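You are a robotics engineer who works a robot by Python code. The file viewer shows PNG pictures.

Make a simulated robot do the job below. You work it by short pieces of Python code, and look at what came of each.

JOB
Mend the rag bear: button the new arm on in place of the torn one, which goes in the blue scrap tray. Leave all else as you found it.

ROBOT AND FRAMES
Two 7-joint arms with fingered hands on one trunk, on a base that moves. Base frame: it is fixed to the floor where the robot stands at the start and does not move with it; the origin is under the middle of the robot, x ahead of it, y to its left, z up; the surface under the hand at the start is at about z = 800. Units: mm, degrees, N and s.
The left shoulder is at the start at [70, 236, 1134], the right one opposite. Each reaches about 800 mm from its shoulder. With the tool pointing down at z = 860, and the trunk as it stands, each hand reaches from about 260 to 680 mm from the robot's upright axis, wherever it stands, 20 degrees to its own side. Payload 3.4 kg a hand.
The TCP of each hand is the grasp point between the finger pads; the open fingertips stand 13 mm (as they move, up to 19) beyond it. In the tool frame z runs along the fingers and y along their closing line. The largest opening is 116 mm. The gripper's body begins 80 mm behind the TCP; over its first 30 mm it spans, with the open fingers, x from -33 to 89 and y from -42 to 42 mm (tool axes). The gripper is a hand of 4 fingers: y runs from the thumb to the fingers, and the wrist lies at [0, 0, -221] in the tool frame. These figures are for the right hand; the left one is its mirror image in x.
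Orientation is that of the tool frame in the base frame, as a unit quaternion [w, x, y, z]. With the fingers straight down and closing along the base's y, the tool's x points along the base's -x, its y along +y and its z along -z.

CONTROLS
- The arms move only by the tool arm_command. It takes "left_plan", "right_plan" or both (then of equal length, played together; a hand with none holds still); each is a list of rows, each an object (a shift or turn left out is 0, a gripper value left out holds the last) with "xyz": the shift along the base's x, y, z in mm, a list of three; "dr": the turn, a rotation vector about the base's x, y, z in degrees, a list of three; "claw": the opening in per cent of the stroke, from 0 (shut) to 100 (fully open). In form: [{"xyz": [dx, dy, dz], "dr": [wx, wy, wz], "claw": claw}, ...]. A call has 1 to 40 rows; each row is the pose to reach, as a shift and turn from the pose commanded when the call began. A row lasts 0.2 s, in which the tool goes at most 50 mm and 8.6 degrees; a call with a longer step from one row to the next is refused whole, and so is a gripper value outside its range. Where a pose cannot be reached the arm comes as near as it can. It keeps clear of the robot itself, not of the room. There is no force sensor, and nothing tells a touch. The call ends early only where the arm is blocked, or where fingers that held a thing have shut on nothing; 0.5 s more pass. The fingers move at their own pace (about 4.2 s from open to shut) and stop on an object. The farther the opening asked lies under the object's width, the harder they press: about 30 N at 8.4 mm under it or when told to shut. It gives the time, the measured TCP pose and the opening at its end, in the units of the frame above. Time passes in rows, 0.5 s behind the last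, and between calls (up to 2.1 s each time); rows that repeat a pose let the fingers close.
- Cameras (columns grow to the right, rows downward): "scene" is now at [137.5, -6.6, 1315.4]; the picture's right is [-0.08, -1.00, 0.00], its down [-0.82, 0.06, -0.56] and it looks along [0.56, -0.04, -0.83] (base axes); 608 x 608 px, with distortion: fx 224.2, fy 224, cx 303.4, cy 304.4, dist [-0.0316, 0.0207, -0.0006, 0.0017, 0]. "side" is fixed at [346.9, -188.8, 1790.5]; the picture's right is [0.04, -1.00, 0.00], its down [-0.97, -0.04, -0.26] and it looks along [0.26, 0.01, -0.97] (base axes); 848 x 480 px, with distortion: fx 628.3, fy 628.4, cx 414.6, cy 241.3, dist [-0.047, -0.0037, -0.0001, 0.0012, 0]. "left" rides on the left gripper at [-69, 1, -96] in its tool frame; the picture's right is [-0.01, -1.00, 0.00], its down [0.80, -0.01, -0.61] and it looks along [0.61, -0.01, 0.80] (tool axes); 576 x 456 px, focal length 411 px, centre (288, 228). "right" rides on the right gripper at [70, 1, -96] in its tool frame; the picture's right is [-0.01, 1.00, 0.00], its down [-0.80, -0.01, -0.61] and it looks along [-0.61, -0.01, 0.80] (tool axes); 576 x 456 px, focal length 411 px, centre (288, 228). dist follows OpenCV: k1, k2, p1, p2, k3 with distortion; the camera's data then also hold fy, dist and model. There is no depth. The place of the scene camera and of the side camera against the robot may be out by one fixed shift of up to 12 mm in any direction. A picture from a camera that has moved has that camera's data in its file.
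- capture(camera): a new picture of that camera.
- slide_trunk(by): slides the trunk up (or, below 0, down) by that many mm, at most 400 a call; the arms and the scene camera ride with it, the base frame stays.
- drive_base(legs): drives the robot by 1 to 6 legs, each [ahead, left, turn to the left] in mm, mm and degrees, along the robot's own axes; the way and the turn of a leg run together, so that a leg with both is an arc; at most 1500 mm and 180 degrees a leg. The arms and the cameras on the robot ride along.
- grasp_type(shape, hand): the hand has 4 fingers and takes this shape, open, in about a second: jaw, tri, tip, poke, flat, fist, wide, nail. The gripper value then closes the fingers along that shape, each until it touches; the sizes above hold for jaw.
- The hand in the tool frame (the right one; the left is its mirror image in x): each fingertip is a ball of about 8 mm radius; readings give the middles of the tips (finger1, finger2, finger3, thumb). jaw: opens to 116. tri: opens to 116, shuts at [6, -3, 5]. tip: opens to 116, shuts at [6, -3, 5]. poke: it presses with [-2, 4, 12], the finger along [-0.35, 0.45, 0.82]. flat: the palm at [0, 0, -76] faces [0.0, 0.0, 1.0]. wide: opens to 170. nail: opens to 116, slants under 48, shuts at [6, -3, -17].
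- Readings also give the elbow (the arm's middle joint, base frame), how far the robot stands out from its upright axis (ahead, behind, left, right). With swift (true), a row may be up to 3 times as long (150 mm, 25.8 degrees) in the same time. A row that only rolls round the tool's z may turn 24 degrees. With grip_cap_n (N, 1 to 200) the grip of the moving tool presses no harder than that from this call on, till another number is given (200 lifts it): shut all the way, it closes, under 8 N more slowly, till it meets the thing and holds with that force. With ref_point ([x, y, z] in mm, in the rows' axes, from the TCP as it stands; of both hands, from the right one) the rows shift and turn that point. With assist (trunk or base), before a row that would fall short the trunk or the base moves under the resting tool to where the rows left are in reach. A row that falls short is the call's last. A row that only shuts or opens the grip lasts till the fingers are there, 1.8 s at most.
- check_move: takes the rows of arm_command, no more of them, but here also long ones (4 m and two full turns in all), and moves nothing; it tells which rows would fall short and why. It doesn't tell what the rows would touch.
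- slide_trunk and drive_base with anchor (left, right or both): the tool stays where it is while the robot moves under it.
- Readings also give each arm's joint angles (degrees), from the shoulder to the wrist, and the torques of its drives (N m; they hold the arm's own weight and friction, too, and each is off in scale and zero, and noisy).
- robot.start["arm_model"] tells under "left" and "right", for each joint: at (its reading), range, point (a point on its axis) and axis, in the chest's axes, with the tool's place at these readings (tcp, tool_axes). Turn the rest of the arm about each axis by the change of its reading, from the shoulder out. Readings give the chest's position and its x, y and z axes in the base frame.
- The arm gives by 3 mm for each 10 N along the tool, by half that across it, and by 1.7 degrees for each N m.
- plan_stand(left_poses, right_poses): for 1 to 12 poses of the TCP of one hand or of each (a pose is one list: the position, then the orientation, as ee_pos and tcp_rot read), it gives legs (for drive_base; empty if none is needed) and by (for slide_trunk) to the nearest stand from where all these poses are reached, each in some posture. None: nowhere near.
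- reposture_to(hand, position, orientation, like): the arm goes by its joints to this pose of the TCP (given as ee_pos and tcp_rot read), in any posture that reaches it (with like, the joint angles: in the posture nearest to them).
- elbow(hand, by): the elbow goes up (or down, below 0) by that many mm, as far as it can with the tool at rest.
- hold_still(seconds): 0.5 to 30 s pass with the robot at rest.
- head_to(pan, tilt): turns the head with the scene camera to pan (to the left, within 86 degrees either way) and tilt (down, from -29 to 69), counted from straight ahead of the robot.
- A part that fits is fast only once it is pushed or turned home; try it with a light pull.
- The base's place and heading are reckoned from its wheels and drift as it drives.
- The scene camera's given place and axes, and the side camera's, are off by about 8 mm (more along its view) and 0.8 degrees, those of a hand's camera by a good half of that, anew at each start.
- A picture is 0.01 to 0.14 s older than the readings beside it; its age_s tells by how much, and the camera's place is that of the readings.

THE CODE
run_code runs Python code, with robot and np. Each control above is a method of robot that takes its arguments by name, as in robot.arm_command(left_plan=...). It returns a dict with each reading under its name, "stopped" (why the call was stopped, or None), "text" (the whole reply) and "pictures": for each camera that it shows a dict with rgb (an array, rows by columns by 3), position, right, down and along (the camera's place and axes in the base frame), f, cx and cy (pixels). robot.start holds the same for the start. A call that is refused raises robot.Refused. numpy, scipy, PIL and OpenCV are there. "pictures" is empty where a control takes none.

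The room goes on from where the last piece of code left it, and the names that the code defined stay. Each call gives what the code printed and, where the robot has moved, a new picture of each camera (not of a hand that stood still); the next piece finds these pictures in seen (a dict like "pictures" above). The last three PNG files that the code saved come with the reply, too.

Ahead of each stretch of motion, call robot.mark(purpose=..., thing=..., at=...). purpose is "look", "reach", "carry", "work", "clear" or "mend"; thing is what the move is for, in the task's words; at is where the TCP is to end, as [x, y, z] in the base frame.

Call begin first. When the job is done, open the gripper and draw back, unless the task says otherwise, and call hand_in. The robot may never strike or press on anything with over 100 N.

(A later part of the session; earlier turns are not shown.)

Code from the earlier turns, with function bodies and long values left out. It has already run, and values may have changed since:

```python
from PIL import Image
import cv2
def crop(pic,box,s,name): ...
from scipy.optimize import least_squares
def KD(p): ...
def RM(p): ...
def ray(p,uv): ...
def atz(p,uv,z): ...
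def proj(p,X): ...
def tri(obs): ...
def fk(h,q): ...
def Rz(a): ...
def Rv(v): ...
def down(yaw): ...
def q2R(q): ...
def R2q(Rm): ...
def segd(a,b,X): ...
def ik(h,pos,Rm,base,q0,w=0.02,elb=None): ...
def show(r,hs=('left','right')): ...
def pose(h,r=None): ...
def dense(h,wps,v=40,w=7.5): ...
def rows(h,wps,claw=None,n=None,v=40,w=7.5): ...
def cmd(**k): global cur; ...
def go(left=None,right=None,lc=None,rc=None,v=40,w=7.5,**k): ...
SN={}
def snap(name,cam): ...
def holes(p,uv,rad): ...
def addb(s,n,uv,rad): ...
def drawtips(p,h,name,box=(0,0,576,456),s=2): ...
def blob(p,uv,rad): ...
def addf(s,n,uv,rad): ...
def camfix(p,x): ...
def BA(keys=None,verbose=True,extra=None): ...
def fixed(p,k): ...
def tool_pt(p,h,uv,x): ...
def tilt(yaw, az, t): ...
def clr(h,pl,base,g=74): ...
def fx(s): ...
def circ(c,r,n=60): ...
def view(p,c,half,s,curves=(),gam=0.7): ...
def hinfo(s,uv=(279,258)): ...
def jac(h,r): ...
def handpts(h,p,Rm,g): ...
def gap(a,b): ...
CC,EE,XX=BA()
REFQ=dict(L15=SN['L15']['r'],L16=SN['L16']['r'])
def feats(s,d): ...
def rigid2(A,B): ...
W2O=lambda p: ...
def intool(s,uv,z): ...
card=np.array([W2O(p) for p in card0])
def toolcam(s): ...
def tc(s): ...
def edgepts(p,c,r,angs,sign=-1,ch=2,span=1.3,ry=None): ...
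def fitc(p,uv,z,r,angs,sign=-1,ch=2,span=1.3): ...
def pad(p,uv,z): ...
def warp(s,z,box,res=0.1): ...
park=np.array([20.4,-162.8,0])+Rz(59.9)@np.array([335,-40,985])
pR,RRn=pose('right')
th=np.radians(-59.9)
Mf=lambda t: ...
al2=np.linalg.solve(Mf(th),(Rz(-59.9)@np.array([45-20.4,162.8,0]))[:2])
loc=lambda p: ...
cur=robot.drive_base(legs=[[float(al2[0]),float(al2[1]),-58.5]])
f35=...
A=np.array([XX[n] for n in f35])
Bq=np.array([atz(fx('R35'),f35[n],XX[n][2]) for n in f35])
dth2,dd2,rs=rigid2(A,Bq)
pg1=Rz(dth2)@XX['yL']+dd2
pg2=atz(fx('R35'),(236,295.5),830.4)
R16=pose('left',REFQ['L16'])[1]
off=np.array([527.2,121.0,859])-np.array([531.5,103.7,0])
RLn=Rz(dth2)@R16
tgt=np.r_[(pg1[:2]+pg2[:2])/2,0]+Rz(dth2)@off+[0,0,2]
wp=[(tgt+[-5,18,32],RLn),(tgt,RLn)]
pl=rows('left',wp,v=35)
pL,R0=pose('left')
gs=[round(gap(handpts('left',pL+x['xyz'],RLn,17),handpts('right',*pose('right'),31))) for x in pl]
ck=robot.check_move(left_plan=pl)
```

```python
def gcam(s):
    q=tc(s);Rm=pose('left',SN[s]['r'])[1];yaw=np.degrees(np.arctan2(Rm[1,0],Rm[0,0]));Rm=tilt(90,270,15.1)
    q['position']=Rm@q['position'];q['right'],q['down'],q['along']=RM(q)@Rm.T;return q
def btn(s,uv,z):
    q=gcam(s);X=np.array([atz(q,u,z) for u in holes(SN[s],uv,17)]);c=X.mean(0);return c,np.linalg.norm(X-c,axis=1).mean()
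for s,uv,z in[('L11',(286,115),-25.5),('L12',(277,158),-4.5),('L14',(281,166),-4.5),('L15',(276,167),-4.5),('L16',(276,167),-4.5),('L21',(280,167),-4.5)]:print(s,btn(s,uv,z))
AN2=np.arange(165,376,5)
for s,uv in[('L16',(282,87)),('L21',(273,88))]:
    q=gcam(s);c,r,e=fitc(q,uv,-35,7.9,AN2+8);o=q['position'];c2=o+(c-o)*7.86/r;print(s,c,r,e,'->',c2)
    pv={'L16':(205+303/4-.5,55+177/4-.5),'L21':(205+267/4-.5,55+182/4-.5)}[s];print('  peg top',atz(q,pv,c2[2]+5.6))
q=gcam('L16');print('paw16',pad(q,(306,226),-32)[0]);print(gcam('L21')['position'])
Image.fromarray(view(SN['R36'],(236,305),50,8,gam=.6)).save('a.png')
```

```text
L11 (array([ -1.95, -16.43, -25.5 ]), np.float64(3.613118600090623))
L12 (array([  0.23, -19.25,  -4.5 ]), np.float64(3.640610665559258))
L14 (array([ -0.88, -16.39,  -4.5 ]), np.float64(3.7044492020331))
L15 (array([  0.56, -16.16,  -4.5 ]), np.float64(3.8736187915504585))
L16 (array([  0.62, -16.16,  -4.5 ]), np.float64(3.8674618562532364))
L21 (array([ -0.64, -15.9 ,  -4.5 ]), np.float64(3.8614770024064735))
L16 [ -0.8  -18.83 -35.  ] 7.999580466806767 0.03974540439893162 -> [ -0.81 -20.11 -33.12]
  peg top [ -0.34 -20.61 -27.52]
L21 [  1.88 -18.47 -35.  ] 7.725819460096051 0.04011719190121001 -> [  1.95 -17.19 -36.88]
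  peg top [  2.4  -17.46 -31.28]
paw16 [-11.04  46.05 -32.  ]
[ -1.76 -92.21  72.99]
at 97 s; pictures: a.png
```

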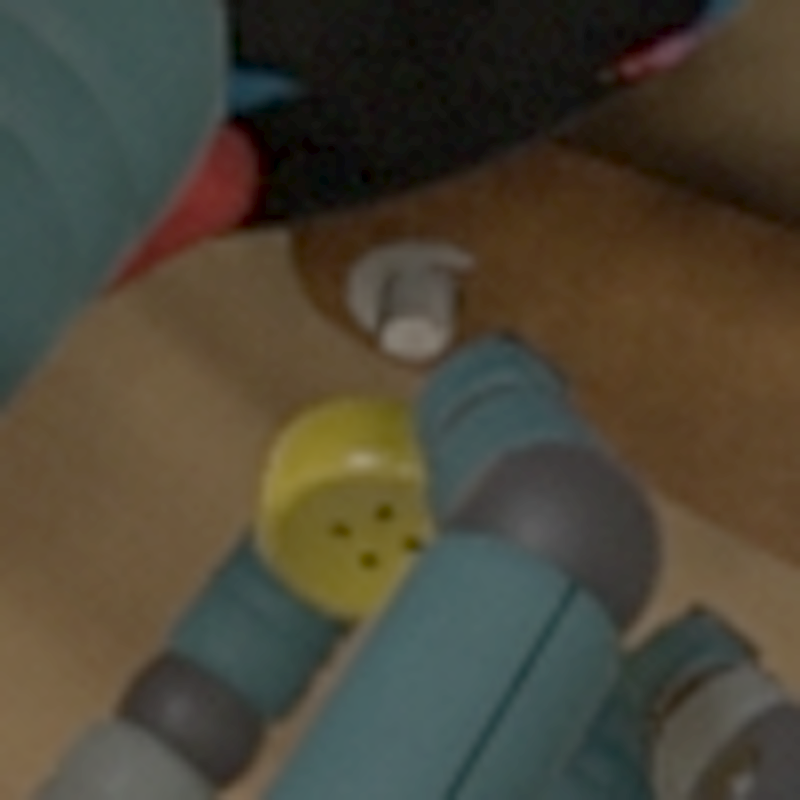

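```python
def rel(sl,sr,bl,br,pl_,pr_):
    b,e1=tri([(fx(sl),bl),(fx(sr),br)]);g,e2=tri([(fx(sl),pl_),(fx(sr),pr_)]);print(b,e1,g,e2);return g-b
d=rel('L21','R36',(280.47,167.43),(232.4,321.5),(271.25,100),(236.75,296.25));print(d,Rz(-13)@d)
```

```text
[525.73 102.71 859.39] [0.5, 0.5] [528.09 106.33 827.47] [0.4, 0.4]
[  2.36   3.62 -31.93] [  3.11   3.   -31.93]
at 97 s; pictures: none, as the robot has not moved
```

```python
t0=np.array(cur['left_joint torques'])
def force(t0,h='left'):
    J=jac(h,cur);w=np.array([1,1,2,2,5,5,0.]);return np.linalg.lstsq(J*w[:,None],(t0-np.array(cur[h+'_joint torques']))*w,rcond=None)[0]
cmd(left_plan=[{'xyz':[1.6,2.2,-5]}]+[{'xyz':[2.4,3.3,-z]} for z in(12,18,21.5,24,26)]);show(cur,['left']);print(force(t0))
snap('L22','left');snap('R37','right');print(hinfo('L22',(281,167)))
Image.fromarray(np.hstack([view(SN[s],(280,130),100,3,gam=.6) for s in('L15','L22')])).save('a.png')
Image.fromarray(view(SN['R37'],(236,305),50,8,gam=.6)).save('b.png')
```

```text
t 98.6 stopped None base [38.8, 1.9, 1.1] chest [45.1, 4.0, 1320.4]
left [523.0, 124.7, 836.4] yaw 102.5 z [-0.062, 0.253, -0.966] w 13.4 tri
   tips [[-18.9, 14.6, 2.5], [18.7, 3.9, 4.1], [18.6, -4.7, 3.7], [-18.0, -15.5, 2.8]]
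   q [60.1, 10.3, -94.7, 57.7, -117.4, 80.4, -113.7] elbow [342.4, 267.4, 1178.9]
   tau [10.1, -0.92, 2.52, 0.2, -0.2, -0.11, -0.02]
[-1.41 -0.35  7.14]
(array([280.33, 171.21]), np.float64(12.03492724455226))
at 99 s; pictures: scene, left, side, a.png, b.png
```

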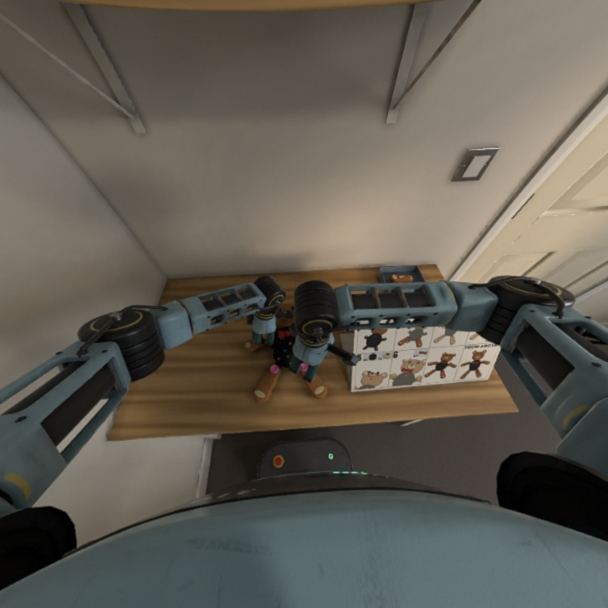

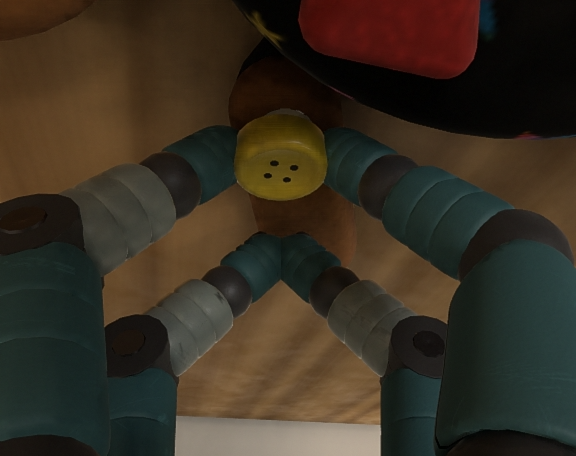

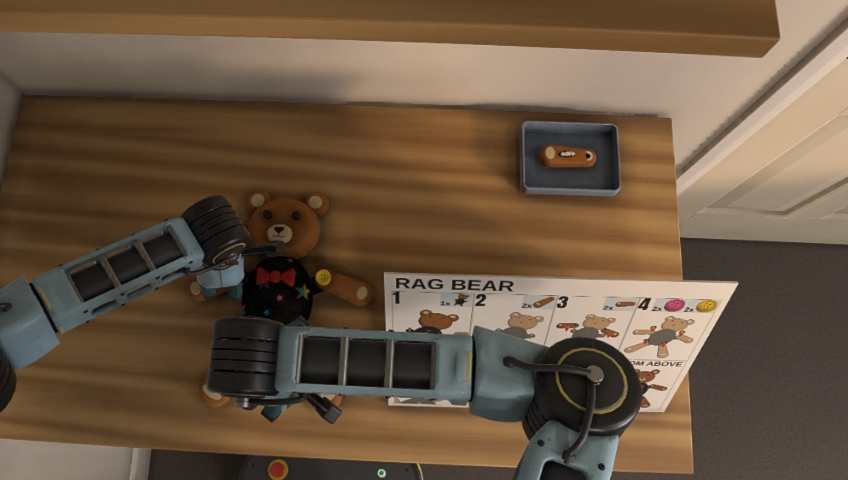

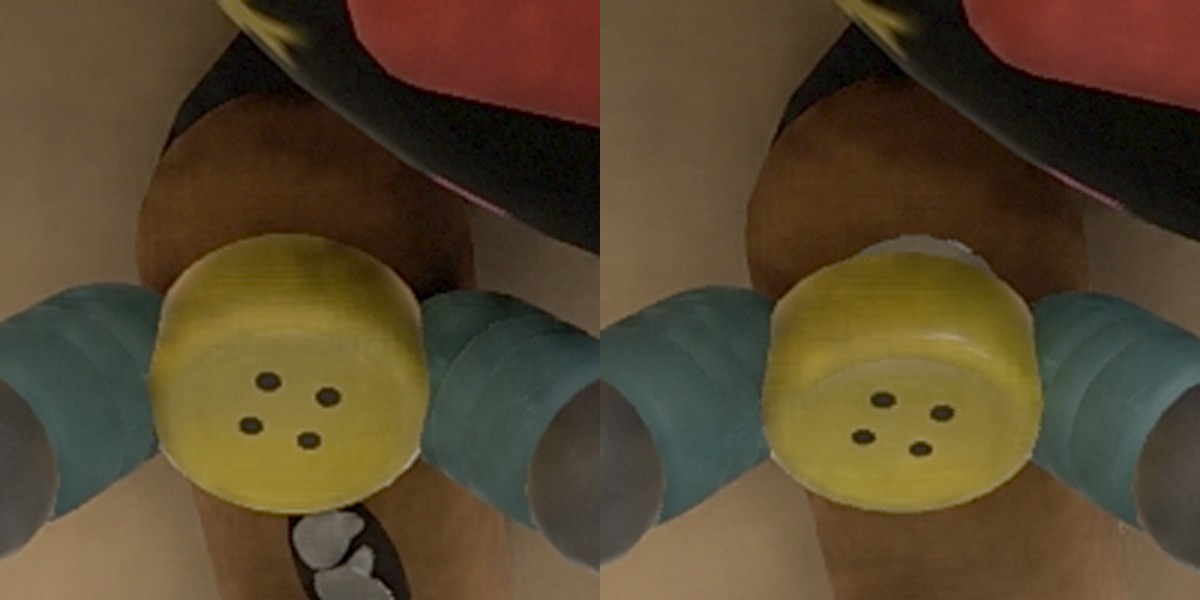

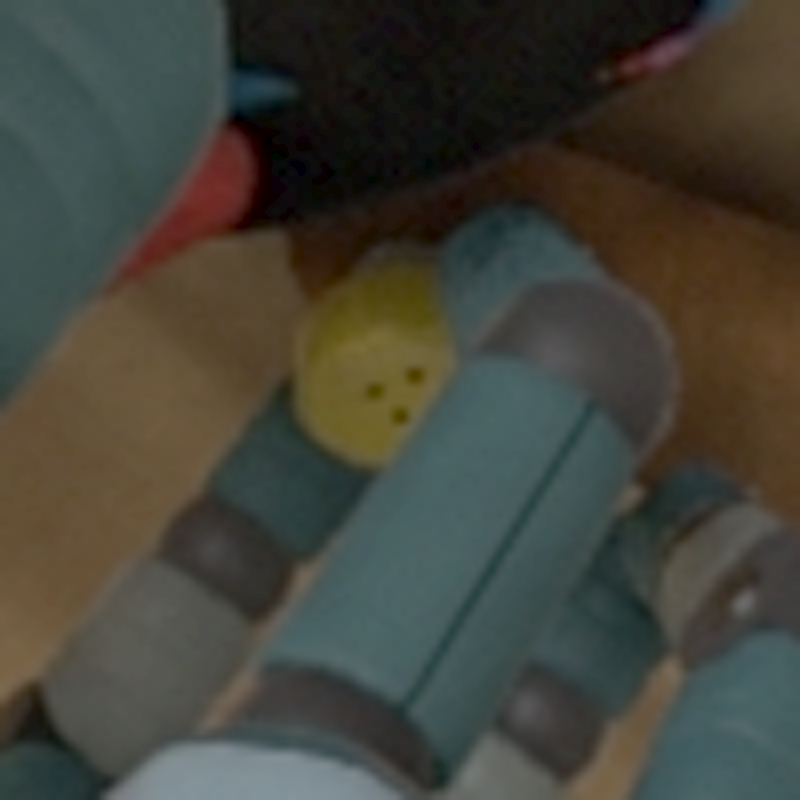

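```python
snap('L23','left');snap('R38','right')
def gray(s): return cv2.GaussianBlur(np.sqrt(SN[s]['rgb'].astype(np.float32)),(0,0),1.0)
def match(a,b,uv,h=14,sr=22):
    A=gray(a);Bm=np.pad(gray(b),((60,60),(60,60),(0,0)),mode='edge');u,v=uv
    T=A[v-h:v+h+1,u-h:u+h+1];I=Bm[v+60-h-sr:v+60+h+sr+1,u+60-h-sr:u+60+h+sr+1]
    m=cv2.matchTemplate(I,T,cv2.TM_CCOEFF_NORMED);i,j=np.unravel_index(m[1:-1,1:-1].argmax(),m[1:-1,1:-1].shape);i+=1;j+=1
    return np.array([u+j-sr+.5*(m[i,j-1]-m[i,j+1])/(m[i,j-1]-2*m[i,j]+m[i,j+1]),v+i-sr+.5*(m[i-1,j]-m[i+1,j])/(m[i-1,j]-2*m[i,j]+m[i+1,j])]),m[i,j]
def bpose(s,uv,r0=3.64):
    q=gcam(s);H=holes(SN[s],uv,17);H=H[np.argsort(np.arctan2(*(H-H.mean(0)).T[::-1]))];best=None
    for k in range(4):
        def f(x):
            a=np.radians(x[4]+90*k-90*np.arange(4));X=np.c_[r0*np.cos(a),r0*np.sin(a),0*a]@Rv([x[3],0,0]).T+x[:3];return (proj(q,X)-H).ravel()
        r=least_squares(f,[0,-18,-3,0,45],bounds=([-20,-50,-40,-30,-20],[20,20,20,30,110]))
        if best is None or r.cost<best.cost:best=r
    return best.x,np.abs(best.fun).max()
for s,uv in[('L11',(286,115)),('L12',(277,158)),('L13',(275,174)),('L14',(281,166)),('L15',(276,167)),('L16',(276,167)),('L17',(276,167)),('L20',(280,167)),('L21',(280,167)),('L22',(280,171)),('L23',(280,171))]:print(s,bpose(s,uv))
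FT=[((272,38),-4),((310,58),16),((460,84),16),((340,101),-6),((525,143),-7),((240,78),-27)]
X14=np.array([atz(gcam('L14'),uv,z) for uv,z in FT]);b14=bpose('L14',(281,166))[0][:3]
def seat(s,sr=22):
    ms=[match('L14',s,uv,sr=sr) for uv,z in FT];U=np.array([m[0] for m in ms]);q=gcam(s)
    r=least_squares(lambda x:np.r_[(proj(q,(X14-b14)@Rv(x[3:]).T+b14+x[:3])-U).ravel(),x[3:]/[.5,.5,3]],np.zeros(6),loss='cauchy',f_scale=.7)
    return b14+r.x[:3],r.x[3:],np.linalg.norm(r.fun[:12].reshape(-1,2),axis=1)
for s in('L12','L13','L15','L22','L23'):print(s,seat(s))
```

```text
L11 (array([ -1.95, -15.72, -26.42,   0.28,  32.71]), np.float64(0.05801657655901238))
L12 (array([  0.23, -19.22,  -4.53,   0.06,  32.25]), np.float64(0.06455627863735458))
L13 (array([  0.76, -16.02,  -1.92,   0.13,  27.23]), np.float64(0.30155746898995517))
L14 (array([ -0.9 , -17.71,  -3.15,  -0.03,  31.47]), np.float64(0.10239743755951736))
L15 (array([  0.47, -19.33,  -1.28,   2.37,  26.88]), np.float64(0.10985546579394168))
L16 (array([  0.52, -19.47,  -1.12,   1.91,  26.73]), np.float64(0.12468791111712108))
L17 (array([  0.5 , -19.57,  -1.02,   1.72,  26.67]), np.float64(0.09661135548117272))
L20 (array([ -0.69, -19.19,  -1.14,   1.98,  26.02]), np.float64(0.18929553746502847))
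L21 (array([ -0.69, -19.27,  -1.08,   1.61,  25.93]), np.float64(0.21923584862807388))
L22 (array([ -0.66, -18.97,  -0.06,  -6.97,  25.62]), np.float64(0.1607056689538524))
L23 (array([ -0.65, -18.93,  -0.09,  -6.93,  25.59]), np.float64(0.17134518531568688))
L12 (array([  0.34, -19.05,  -3.63]), array([-0.02,  0.02,  0.17]), array([0.3 , 0.48, 0.31, 0.73, 0.39, 0.38]))
L13 (array([  0.36, -16.24,  -3.96]), array([-0.3 ,  0.18, -0.21]), array([0.5 , 0.14, 0.21, 4.86, 0.08, 1.6 ]))
L15 (array([ -0.02, -19.02,  -3.25]), array([ 0.1 , -0.24,  0.16]), array([0.98, 0.56, 0.38, 0.53, 0.21, 1.93]))
L22 (array([ -1.14, -19.51,  -3.63]), array([-0.04,  0.  ,  0.61]), array([0.66, 0.77, 0.46, 3.25, 0.16, 0.09]))
L23 (array([ -1.16, -19.5 ,  -3.62]), array([-0.02,  0.  ,  0.62]), array([0.61, 0.76, 0.47, 3.32, 0.17, 0.08]))
at 99 s; pictures: none, as the robot has not moved
```

```python
robot.mark(purpose='work',thing='button (press it home on the new arm)',at=[545,128,845])
cmd(left_plan=[{'xyz':[0,0,1.5],'claw':26},{'xyz':[0,0,1.5],'claw':26}]);show(cur,['left'])
snap('L24','left');snap('R39','right');print(bpose('L24',(281,168)),seat('L24'))
Image.fromarray(np.hstack([view(SN[s],(280,130),100,3,gam=.6) for s in('L14','L24')])).save('a.png')
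```

```text
t 99.6 stopped None base [38.8, 1.9, 1.1] chest [47.0, 5.0, 1319.5]
left [523.1, 124.4, 835.1] yaw 102.7 z [-0.062, 0.255, -0.965] w 33.6 tri
   tips [[-19.1, 23.5, 4.9], [19.2, 21.8, 3.8], [19.1, -22.4, 4.3], [-18.1, -25.7, 5.6]]
   q [60.1, 10.4, -94.7, 57.9, -117.5, 80.5, -113.5] elbow [342.4, 267.4, 1178.9]
   tau [12.29, -1.5, 3.53, 0.78, -0.02, 0.32, -0.11]
(array([  0.91,  16.72, -33.78,  30.  ,  31.05]), np.float64(3.703903372829245)) (array([ -1.58, -20.41,  -1.96]), array([ 0.1 , -0.09,  0.57]), array([0.26, 0.52, 0.27, 2.18, 0.32, 0.1 ]))
at 100 s; pictures: scene, left, side, a.png
```

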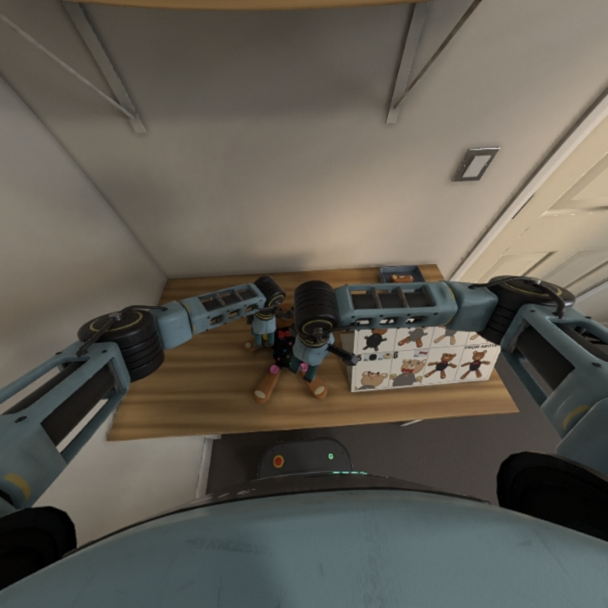

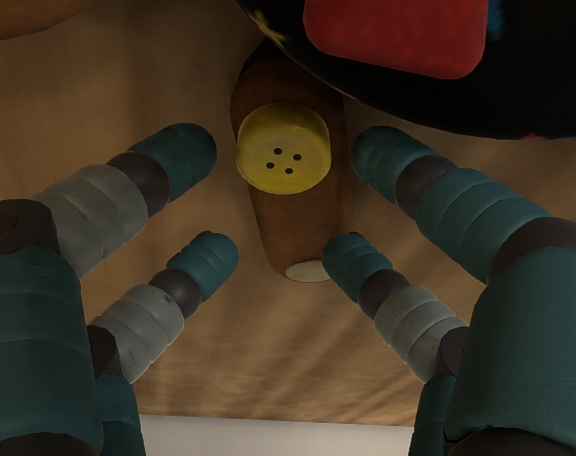

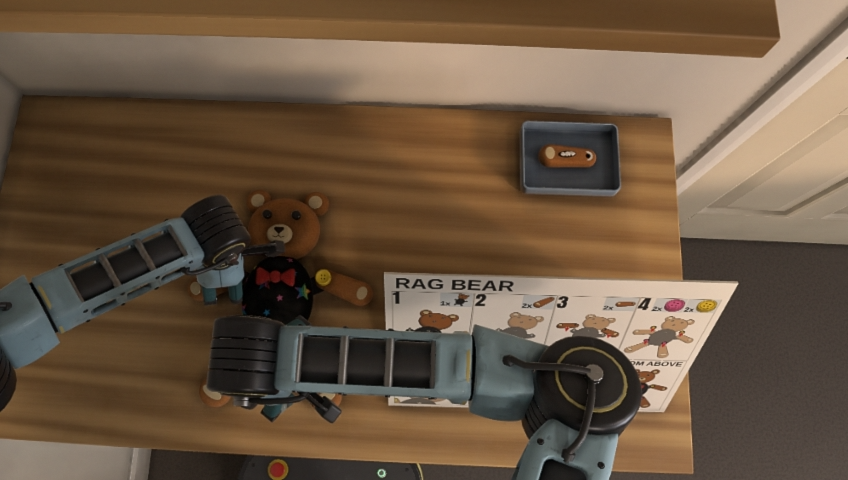

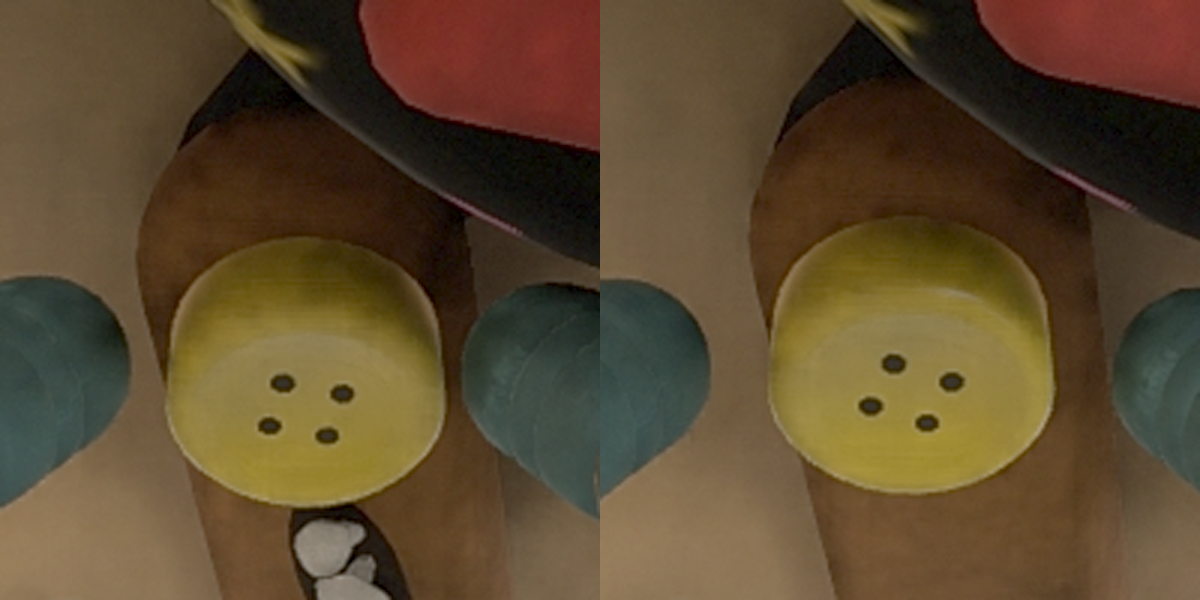

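```python
snap('L25','left');snap('R40','right')
for s in('L24','L25'):print(bpose(s,(283,161)),seat(s))
print(robot.check_move(left_plan=[{'xyz':[0,0,0]}])['text'],cur['left_ee_pos'])
Image.fromarray(np.hstack([view(SN[s],(280,130),120,2.5,gam=.6) for s in('L14','L25')])).save('a.png')
```

```text
(array([ -1.35, -20.52,  -2.14,  -0.17,  22.53]), np.float64(0.10737387568167378)) (array([ -1.58, -20.41,  -1.96]), array([ 0.1 , -0.09,  0.57]), array([0.26, 0.52, 0.27, 2.18, 0.32, 0.1 ]))
(array([ -1.34, -20.41,  -2.25,  -0.17,  22.53]), np.float64(0.10834749511440123)) (array([ -1.57, -20.38,  -1.99]), array([ 0.12, -0.12,  0.54]), array([0.19, 0.63, 0.34, 2.21, 0.44, 0.02]))
every row is in reach
left fingertips at the last pose, as now bent (base frame): [[551.0, 114.0, 827.0], [541.0, 149.0, 837.0], [498.0, 139.0, 838.0], [502.0, 104.0, 827.0]] [523.1, 124.4, 835.1]
at 100 s; pictures: scene, side, a.png
```

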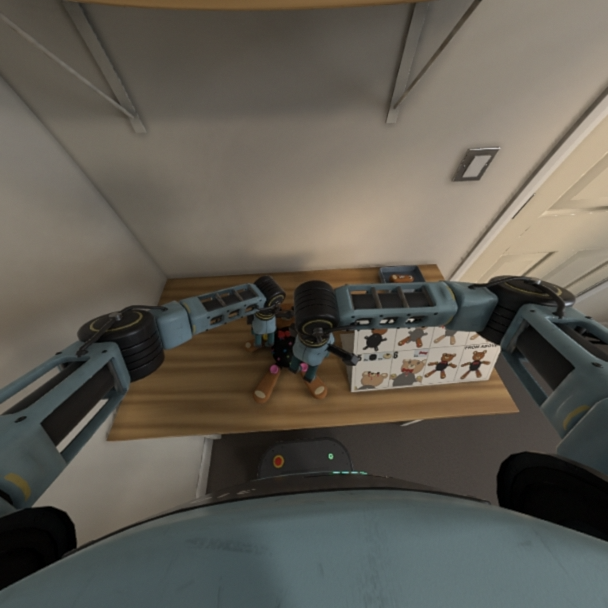

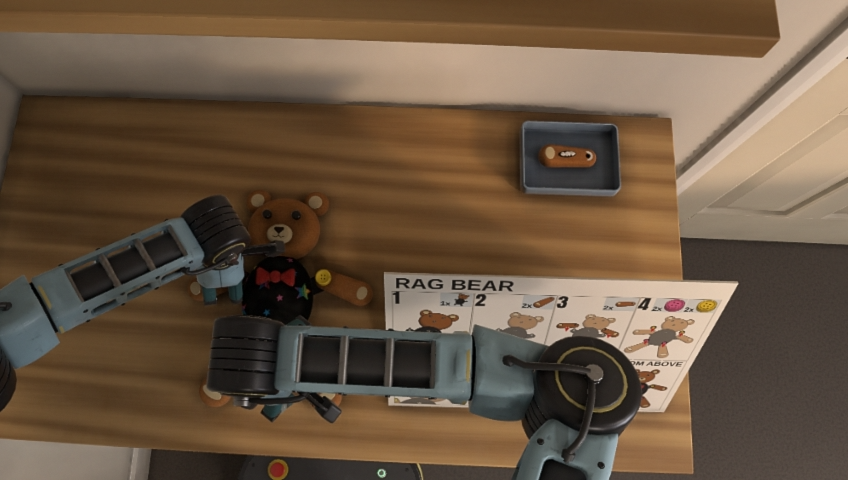

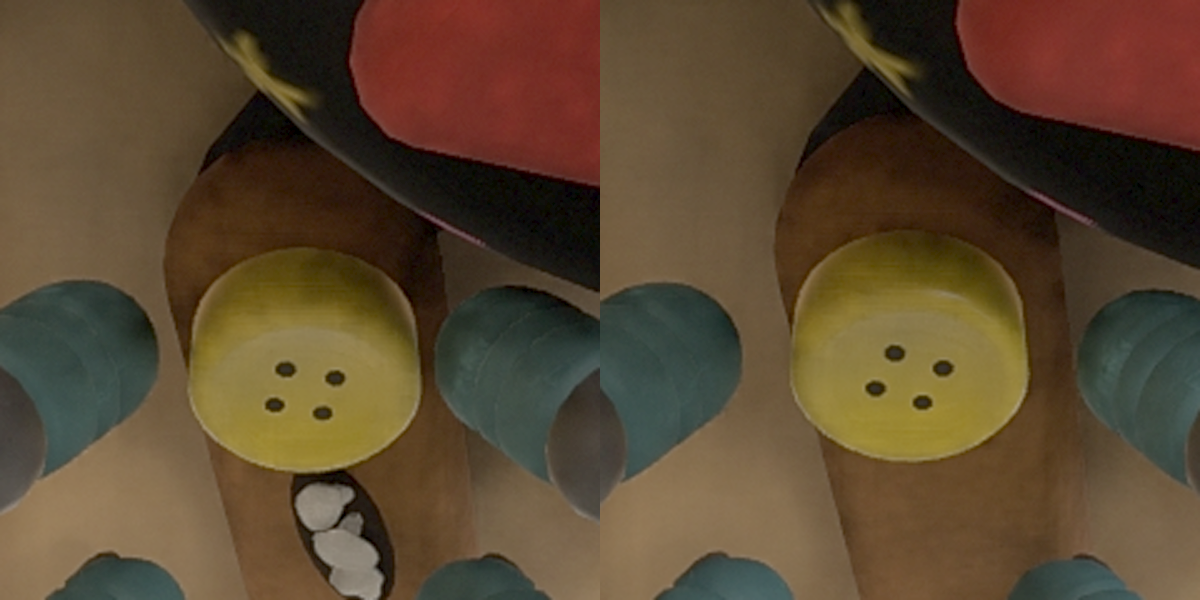

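```python
robot.mark(purpose='work',thing='button (check it with a light pull)',at=[522.8,121.5,844])
cmd(left_plan=[{'xyz':[-0.3,-2.9,3],'claw':22},{'xyz':[-0.3,-2.9,3],'claw':0}],grip_cap_n=12);show(cur,['left'])
snap('L26','left');snap('R41','right');print(bpose('L26',(280,162)),seat('L26'));t0=np.array(cur['left_joint torques'])
cmd(left_plan=[{'xyz':[0,0,z]} for z in(2,4,6)]);show(cur,['left']);print(force(t0))
snap('L27','left');snap('R42','right');print(bpose('L27',(280,162)),seat('L27'))
for uv in[(300,320),(331,217),(205,231),(255,125),(55,96)]:print(uv,match('R41','R42',uv,10,10)[0]-uv)
Image.fromarray(np.hstack([view(SN[s],(280,130),120,2.5,gam=.6) for s in('L26','L27')])).save('a.png')
```

```text
t 101.6 stopped None base [38.8, 1.9, 1.1] chest [47.0, 5.0, 1319.6]
left [523.0, 123.8, 839.8] yaw 102.7 z [-0.062, 0.255, -0.965] w 13.4 tri
   tips [[-18.5, 16.6, 3.7], [19.3, 5.3, 4.1], [18.7, -6.1, 3.1], [-18.2, -17.0, 2.6]]
   q [60.4, 10.3, -94.7, 58.5, -117.4, 81.0, -113.1] elbow [344.9, 267.2, 1181.8]
   tau [12.25, -1.42, 3.44, 0.87, -0.02, 0.29, -0.1]
(array([ -0.32, -19.2 ,  -2.51,   2.94,  21.41]), np.float64(0.1475923910982715)) (array([ -0.65, -17.64,  -6.29]), array([ 0.04, -0.01,  0.33]), array([0.62, 1.72, 0.17, 1.56, 0.21, 0.41]))
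t 102.6 stopped None base [38.8, 1.9, 1.1] chest [47.0, 4.9, 1319.6]
left [522.9, 122.1, 845.7] yaw 102.7 z [-0.061, 0.254, -0.965] w 13.3 tri
   tips [[-19.6, 15.9, 4.0], [19.3, 5.3, 4.1], [19.2, -4.7, 4.1], [-18.2, -17.0, 4.6]]
   q [60.9, 10.8, -94.5, 59.7, -117.2, 81.7, -112.7] elbow [344.5, 271.0, 1184.8]
   tau [12.54, -0.62, 3.55, 1.43, 0.0, 0.37, -0.09]
[ 0.38  0.01 -1.12]
(array([ -0.58, -19.11,  -2.3 ,   2.35,  21.41]), np.float64(0.10073947527718019)) (array([ -0.98, -15.98, -13.52]), array([-0.05,  0.17,  1.08]), array([2.72, 6.09, 0.45, 0.32, 0.38, 1.69]))
(300, 320) [0.04 0.07]
(331, 217) [0.08 0.06]
(205, 231) [0.12 0.08]
(255, 125) [0.12 0.15]
(55, 96) [0.02 0.11]
at 103 s; pictures: scene, left, side, a.png
```

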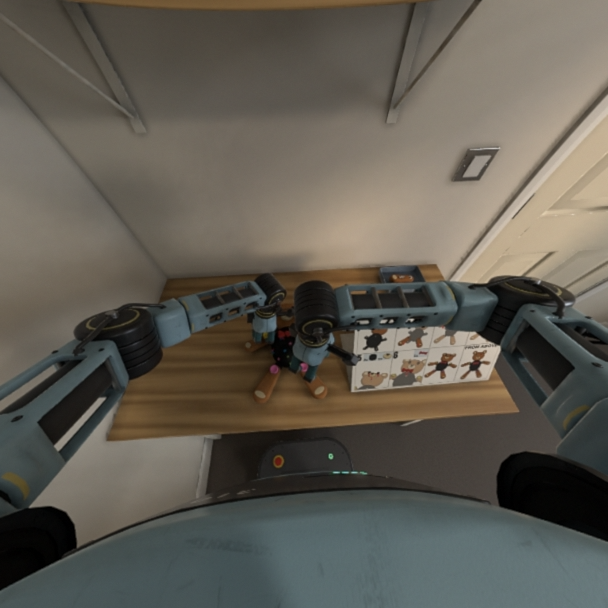

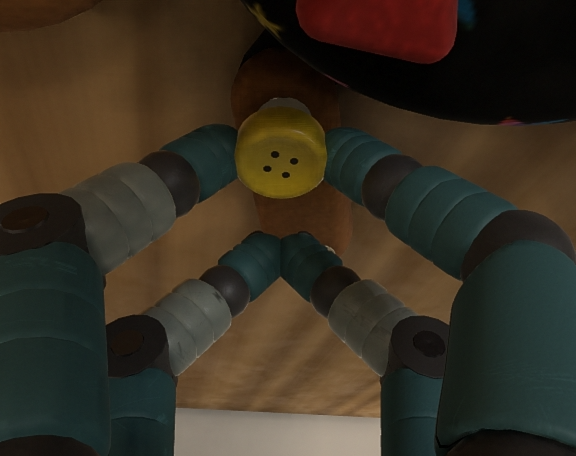

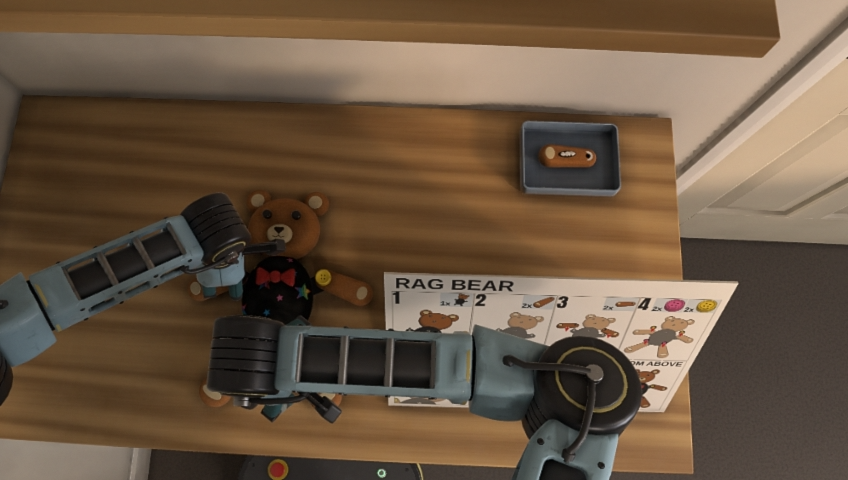

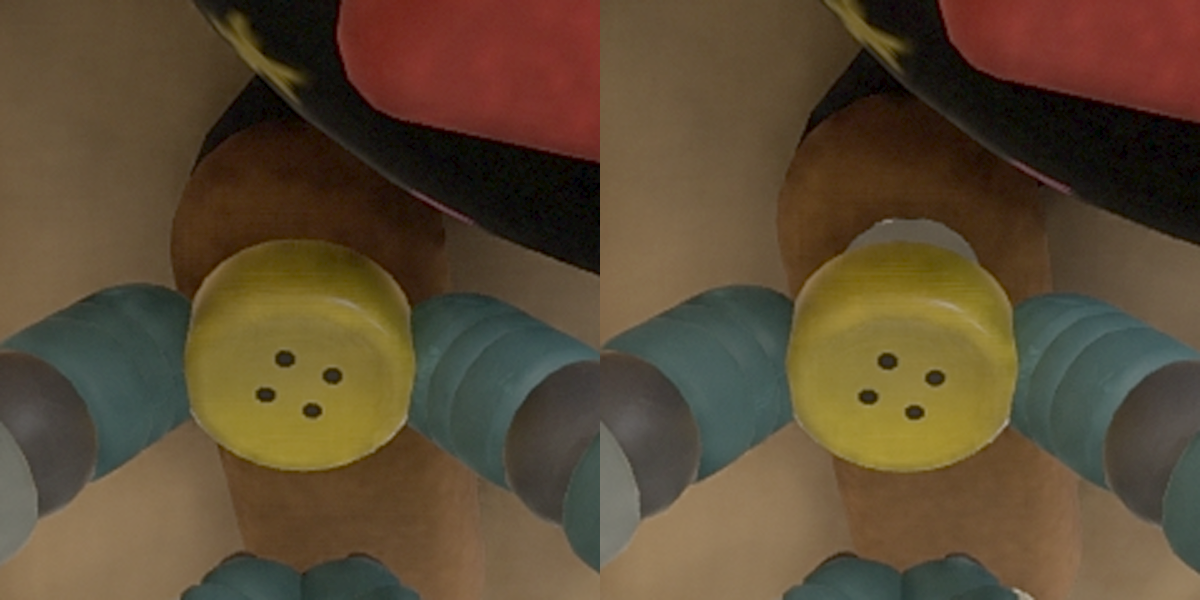

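```python
robot.mark(purpose='work',thing='button (lift clear and press it home again)',at=[522.9,122.5,838])
cmd(left_plan=[{'xyz':[0,0,z]} for z in(8,16)]);show(cur,['left'])
snap('L28','left');snap('R43','right');print(bpose('L28',(280,165)))
q=gcam('L28');c,r,e=fitc(q,(283,88),-35,7.9,AN2+8,span=2);o=q['position'];c2=o+(c-o)*7.86/r;print(c,r,e,c2)
Image.fromarray(np.hstack([view(SN['L28'],(280,130),75,4,gam=.6),view(SN['R43'],(236,305),30,10,gam=.6)])).save('a.png')
```

```text
t 103.6 stopped None base [38.8, 1.9, 1.1] chest [47.0, 5.0, 1319.6]
left [523.3, 122.1, 860.5] yaw 102.7 z [-0.061, 0.254, -0.965] w 13.3 tri
   tips [[-19.6, 15.9, 4.0], [19.3, 5.3, 4.1], [19.2, -4.7, 4.1], [-18.2, -17.0, 4.6]]
   q [62.3, 12.5, -94.0, 63.6, -116.6, 83.7, -111.4] elbow [348.7, 279.1, 1191.0]
   tau [11.87, -1.25, 3.68, 0.84, 0.0, 0.26, -0.1]
(array([ -0.58, -19.15,  -2.26,   2.25,  21.4 ]), np.float64(0.11612319309114127))
[ -0.41 -19.03 -35.  ] 7.768239081228555 0.05150796919107147 [ -0.39 -18.16 -36.28]
at 104 s; pictures: scene, left, side, a.png
```

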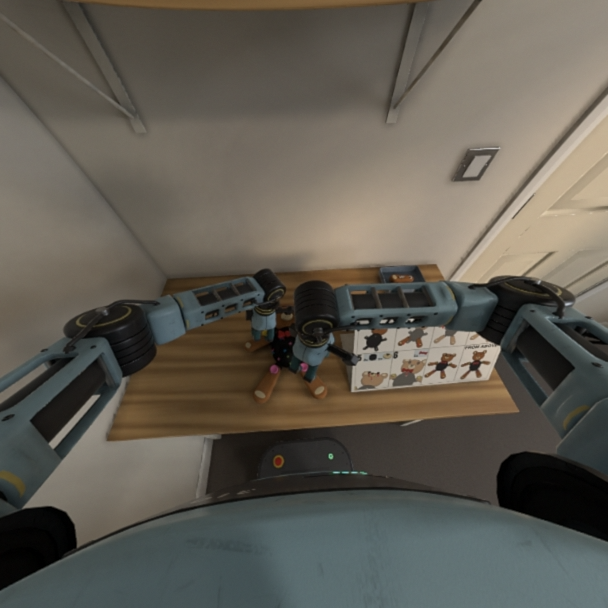

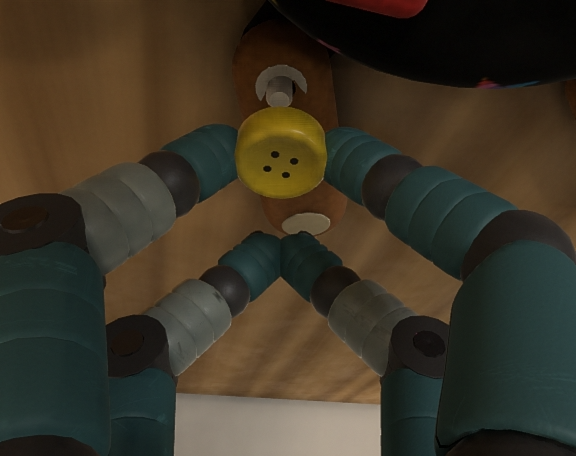

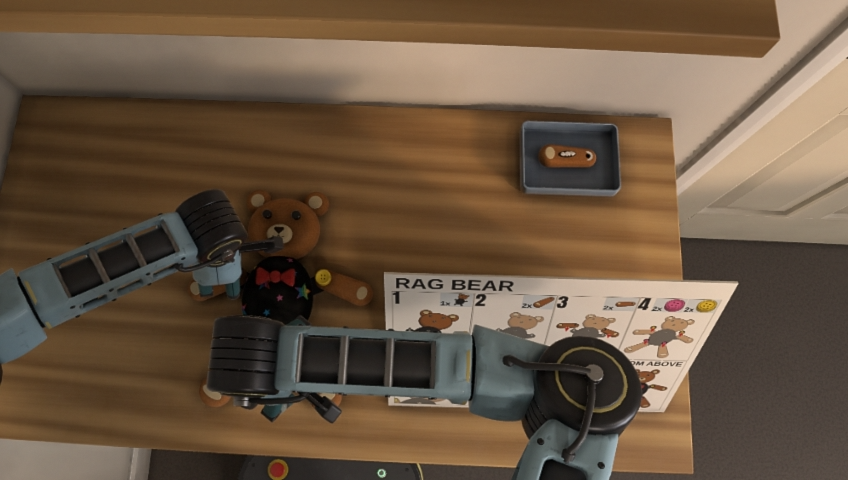

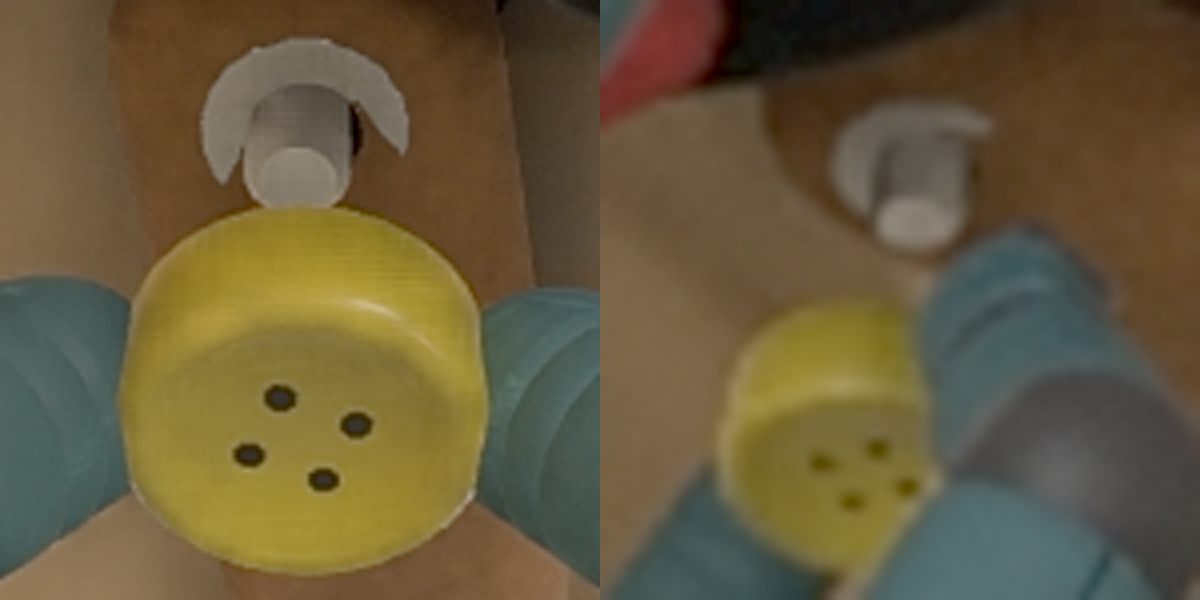

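```python
d=Rz(12.7)@[0.6,0.4,0];t0=np.array([12.27,-1.3,3.5,0.85,-0.02,0.3,-0.1])
cmd(left_plan=[{'xyz':[d[0],d[1],-z]} for z in(8,15,19,22,24.5)]);show(cur,['left']);F=force(t0);print(F)
snap('L29','left');b=bpose('L29',(280,166))[0];s_=seat('L29')[0];print(b,s_)
ims=['L29']
if b[2]-s_[2]<4 and abs(b[3])<9:
    cmd(left_plan=[{'claw':26}]);snap('L30','left');ims.append('L30');show(cur,['left'])
    s_=seat('L30')[0];b=bpose('L30',proj(gcam('L30'),s_))[0];print(b,s_)
    if np.linalg.norm(b[:3]-s_)<2.5:
        th_=tilt(90,270,15.1)@np.array([-19,-23,4.8]);sh=Rz(12.7)@np.r_[(s_-th_)[:2],0];up=s_[2]+8+3-th_[2];print(th_,sh,up)
        robot.mark(purpose='work',thing='button (press it home with the thumb)',at=(pose('left')[0]+sh+[0,0,up-6]).tolist())
        cmd(left_plan=[{'xyz':[0,0,up*.6]},{'xyz':(sh*.2+[0,0,up]).tolist()},{'xyz':(sh*.7+[0,0,up+1]).tolist()},{'xyz':(sh+[0,0,up]).tolist()}]);show(cur,['left'])
        snap('L31','left');snap('R44','right');ims.append('L31')
Image.fromarray(np.hstack([view(SN[s],(310,130),100,2,gam=.6) for s in ims])).save('a.png')
```

```text
t 105.0 stopped None base [38.8, 1.9, 1.1] chest [45.0, 6.2, 1319.9]
left [523.7, 122.7, 838.5] yaw 102.5 z [-0.062, 0.256, -0.965] w 13.4 tri
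   tips [[-19.6, 15.9, 4.0], [19.3, 5.3, 4.1], [19.2, -4.7, 4.1], [-18.2, -17.0, 4.6]]
   q [60.4, 9.8, -94.9, 57.5, -117.1, 80.6, -113.5] elbow [346.7, 266.2, 1184.4]
   tau [11.23, -1.39, 3.0, 0.46, -0.21, -0.06, -0.08]
[-1.33  0.09  3.73]
[ -0.81 -19.89  -2.02  12.13  21.12] [ -1.1  -17.24  -4.68]
at 105 s; pictures: scene, left, side, a.png
```

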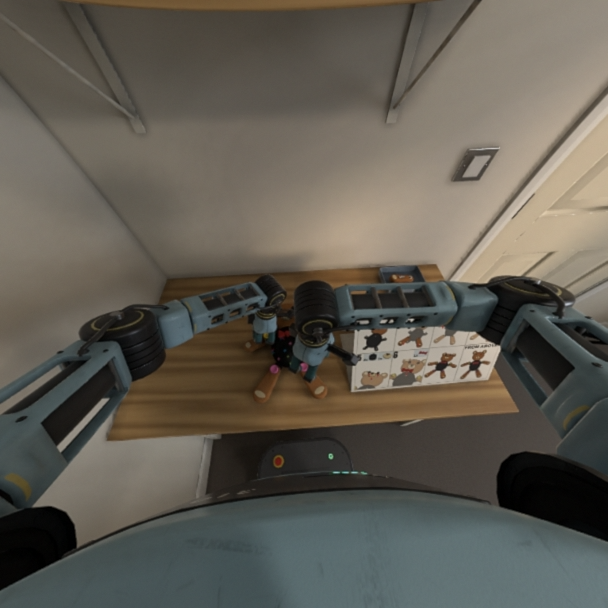

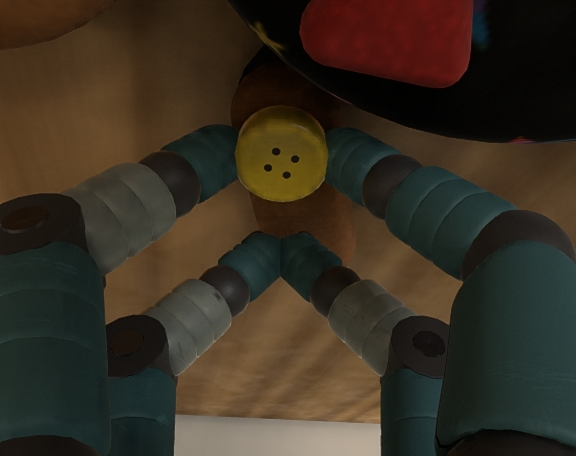

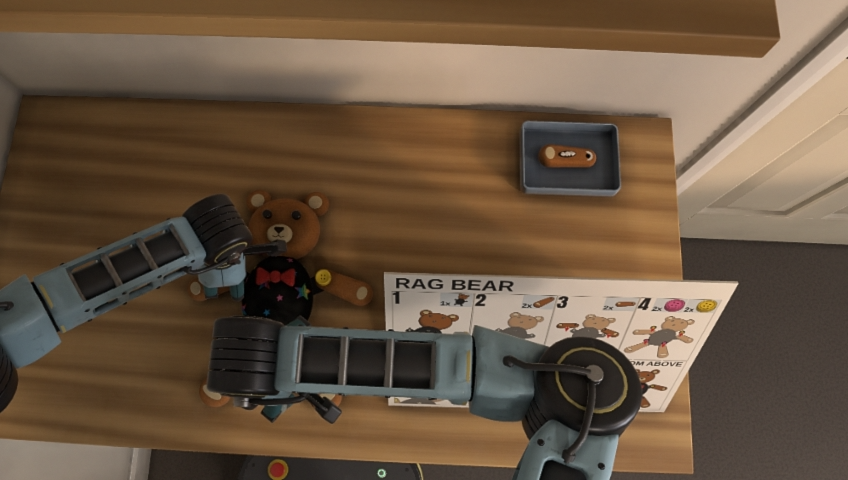

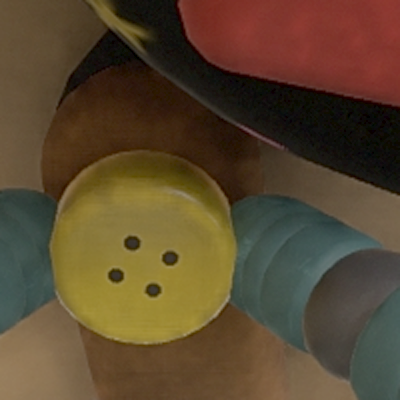

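```python
d=Rz(12.7)@[-0.2,1.3,0]
cmd(left_plan=[{'xyz':d.tolist()},{'xyz':d.tolist(),'claw':26}]);snap('L30','left');ims=['L30'];show(cur,['left'])
s_=seat('L30')[0];b=bpose('L30',proj(gcam('L30'),s_))[0];print(b,s_)
if np.linalg.norm(b[:3]-s_)<2.5:
    th_=tilt(90,270,15.1)@np.array([-19,-23,4.8]);sh=Rz(12.7)@np.r_[(s_-th_)[:2],0];up=s_[2]+8+3-th_[2];print(th_,sh,up)
    robot.mark(purpose='work',thing='button (press it home with the thumb)',at=(pose('left')[0]+sh+[0,0,up-6]).tolist())
    cmd(left_plan=[{'xyz':[0,0,up*.6]},{'xyz':(sh*.2+[0,0,up]).tolist()},{'xyz':(sh*.7+[0,0,up+1]).tolist()},{'xyz':(sh+[0,0,up]).tolist()}]);show(cur,['left'])
    snap('L31','left');snap('R44','right');ims.append('L31')
Image.fromarray(np.hstack([view(SN[s],(310,130),100,3,gam=.6) for s in ims])).save('a.png')
```

```text
t 106.2 stopped None base [38.8, 1.9, 1.1] chest [46.2, 5.7, 1320.2]
left [523.3, 124.4, 836.3] yaw 102.7 z [-0.062, 0.255, -0.965] w 30.6 tri
   tips [[-19.2, 22.5, 3.9], [18.4, 23.0, 5.1], [19.0, -21.6, 4.6], [-17.9, -23.3, 3.9]]
   q [60.3, 10.2, -95.0, 57.9, -117.2, 80.4, -113.3] elbow [346.4, 266.1, 1181.2]
   tau [12.03, -0.92, 3.25, 1.29, -0.08, 0.3, -0.04]
[ -1.18 -18.82  -2.99  -0.06  21.82] [ -1.19 -18.98  -2.71]
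[-23.   -17.09  -9.58] [21.69  2.96  0.  ] 17.871285921842336
t 107.6 stopped None base [38.8, 1.9, 1.1] chest [46.3, 5.7, 1320.2]
left [546.7, 127.9, 855.5] yaw 102.5 z [-0.062, 0.256, -0.965] w 30.6 tri
   tips [[-19.2, 22.5, 3.9], [18.4, 23.0, 5.1], [19.6, -23.3, 4.7], [-17.9, -23.3, 3.9]]
   q [62.6, 8.5, -93.8, 53.4, -115.4, 81.5, -117.3] elbow [350.7, 260.3, 1191.1]
   tau [12.87, -1.2, 2.97, 0.6, -0.16, 0.25, -0.09]
at 108 s; pictures: scene, left, side, a.png
```

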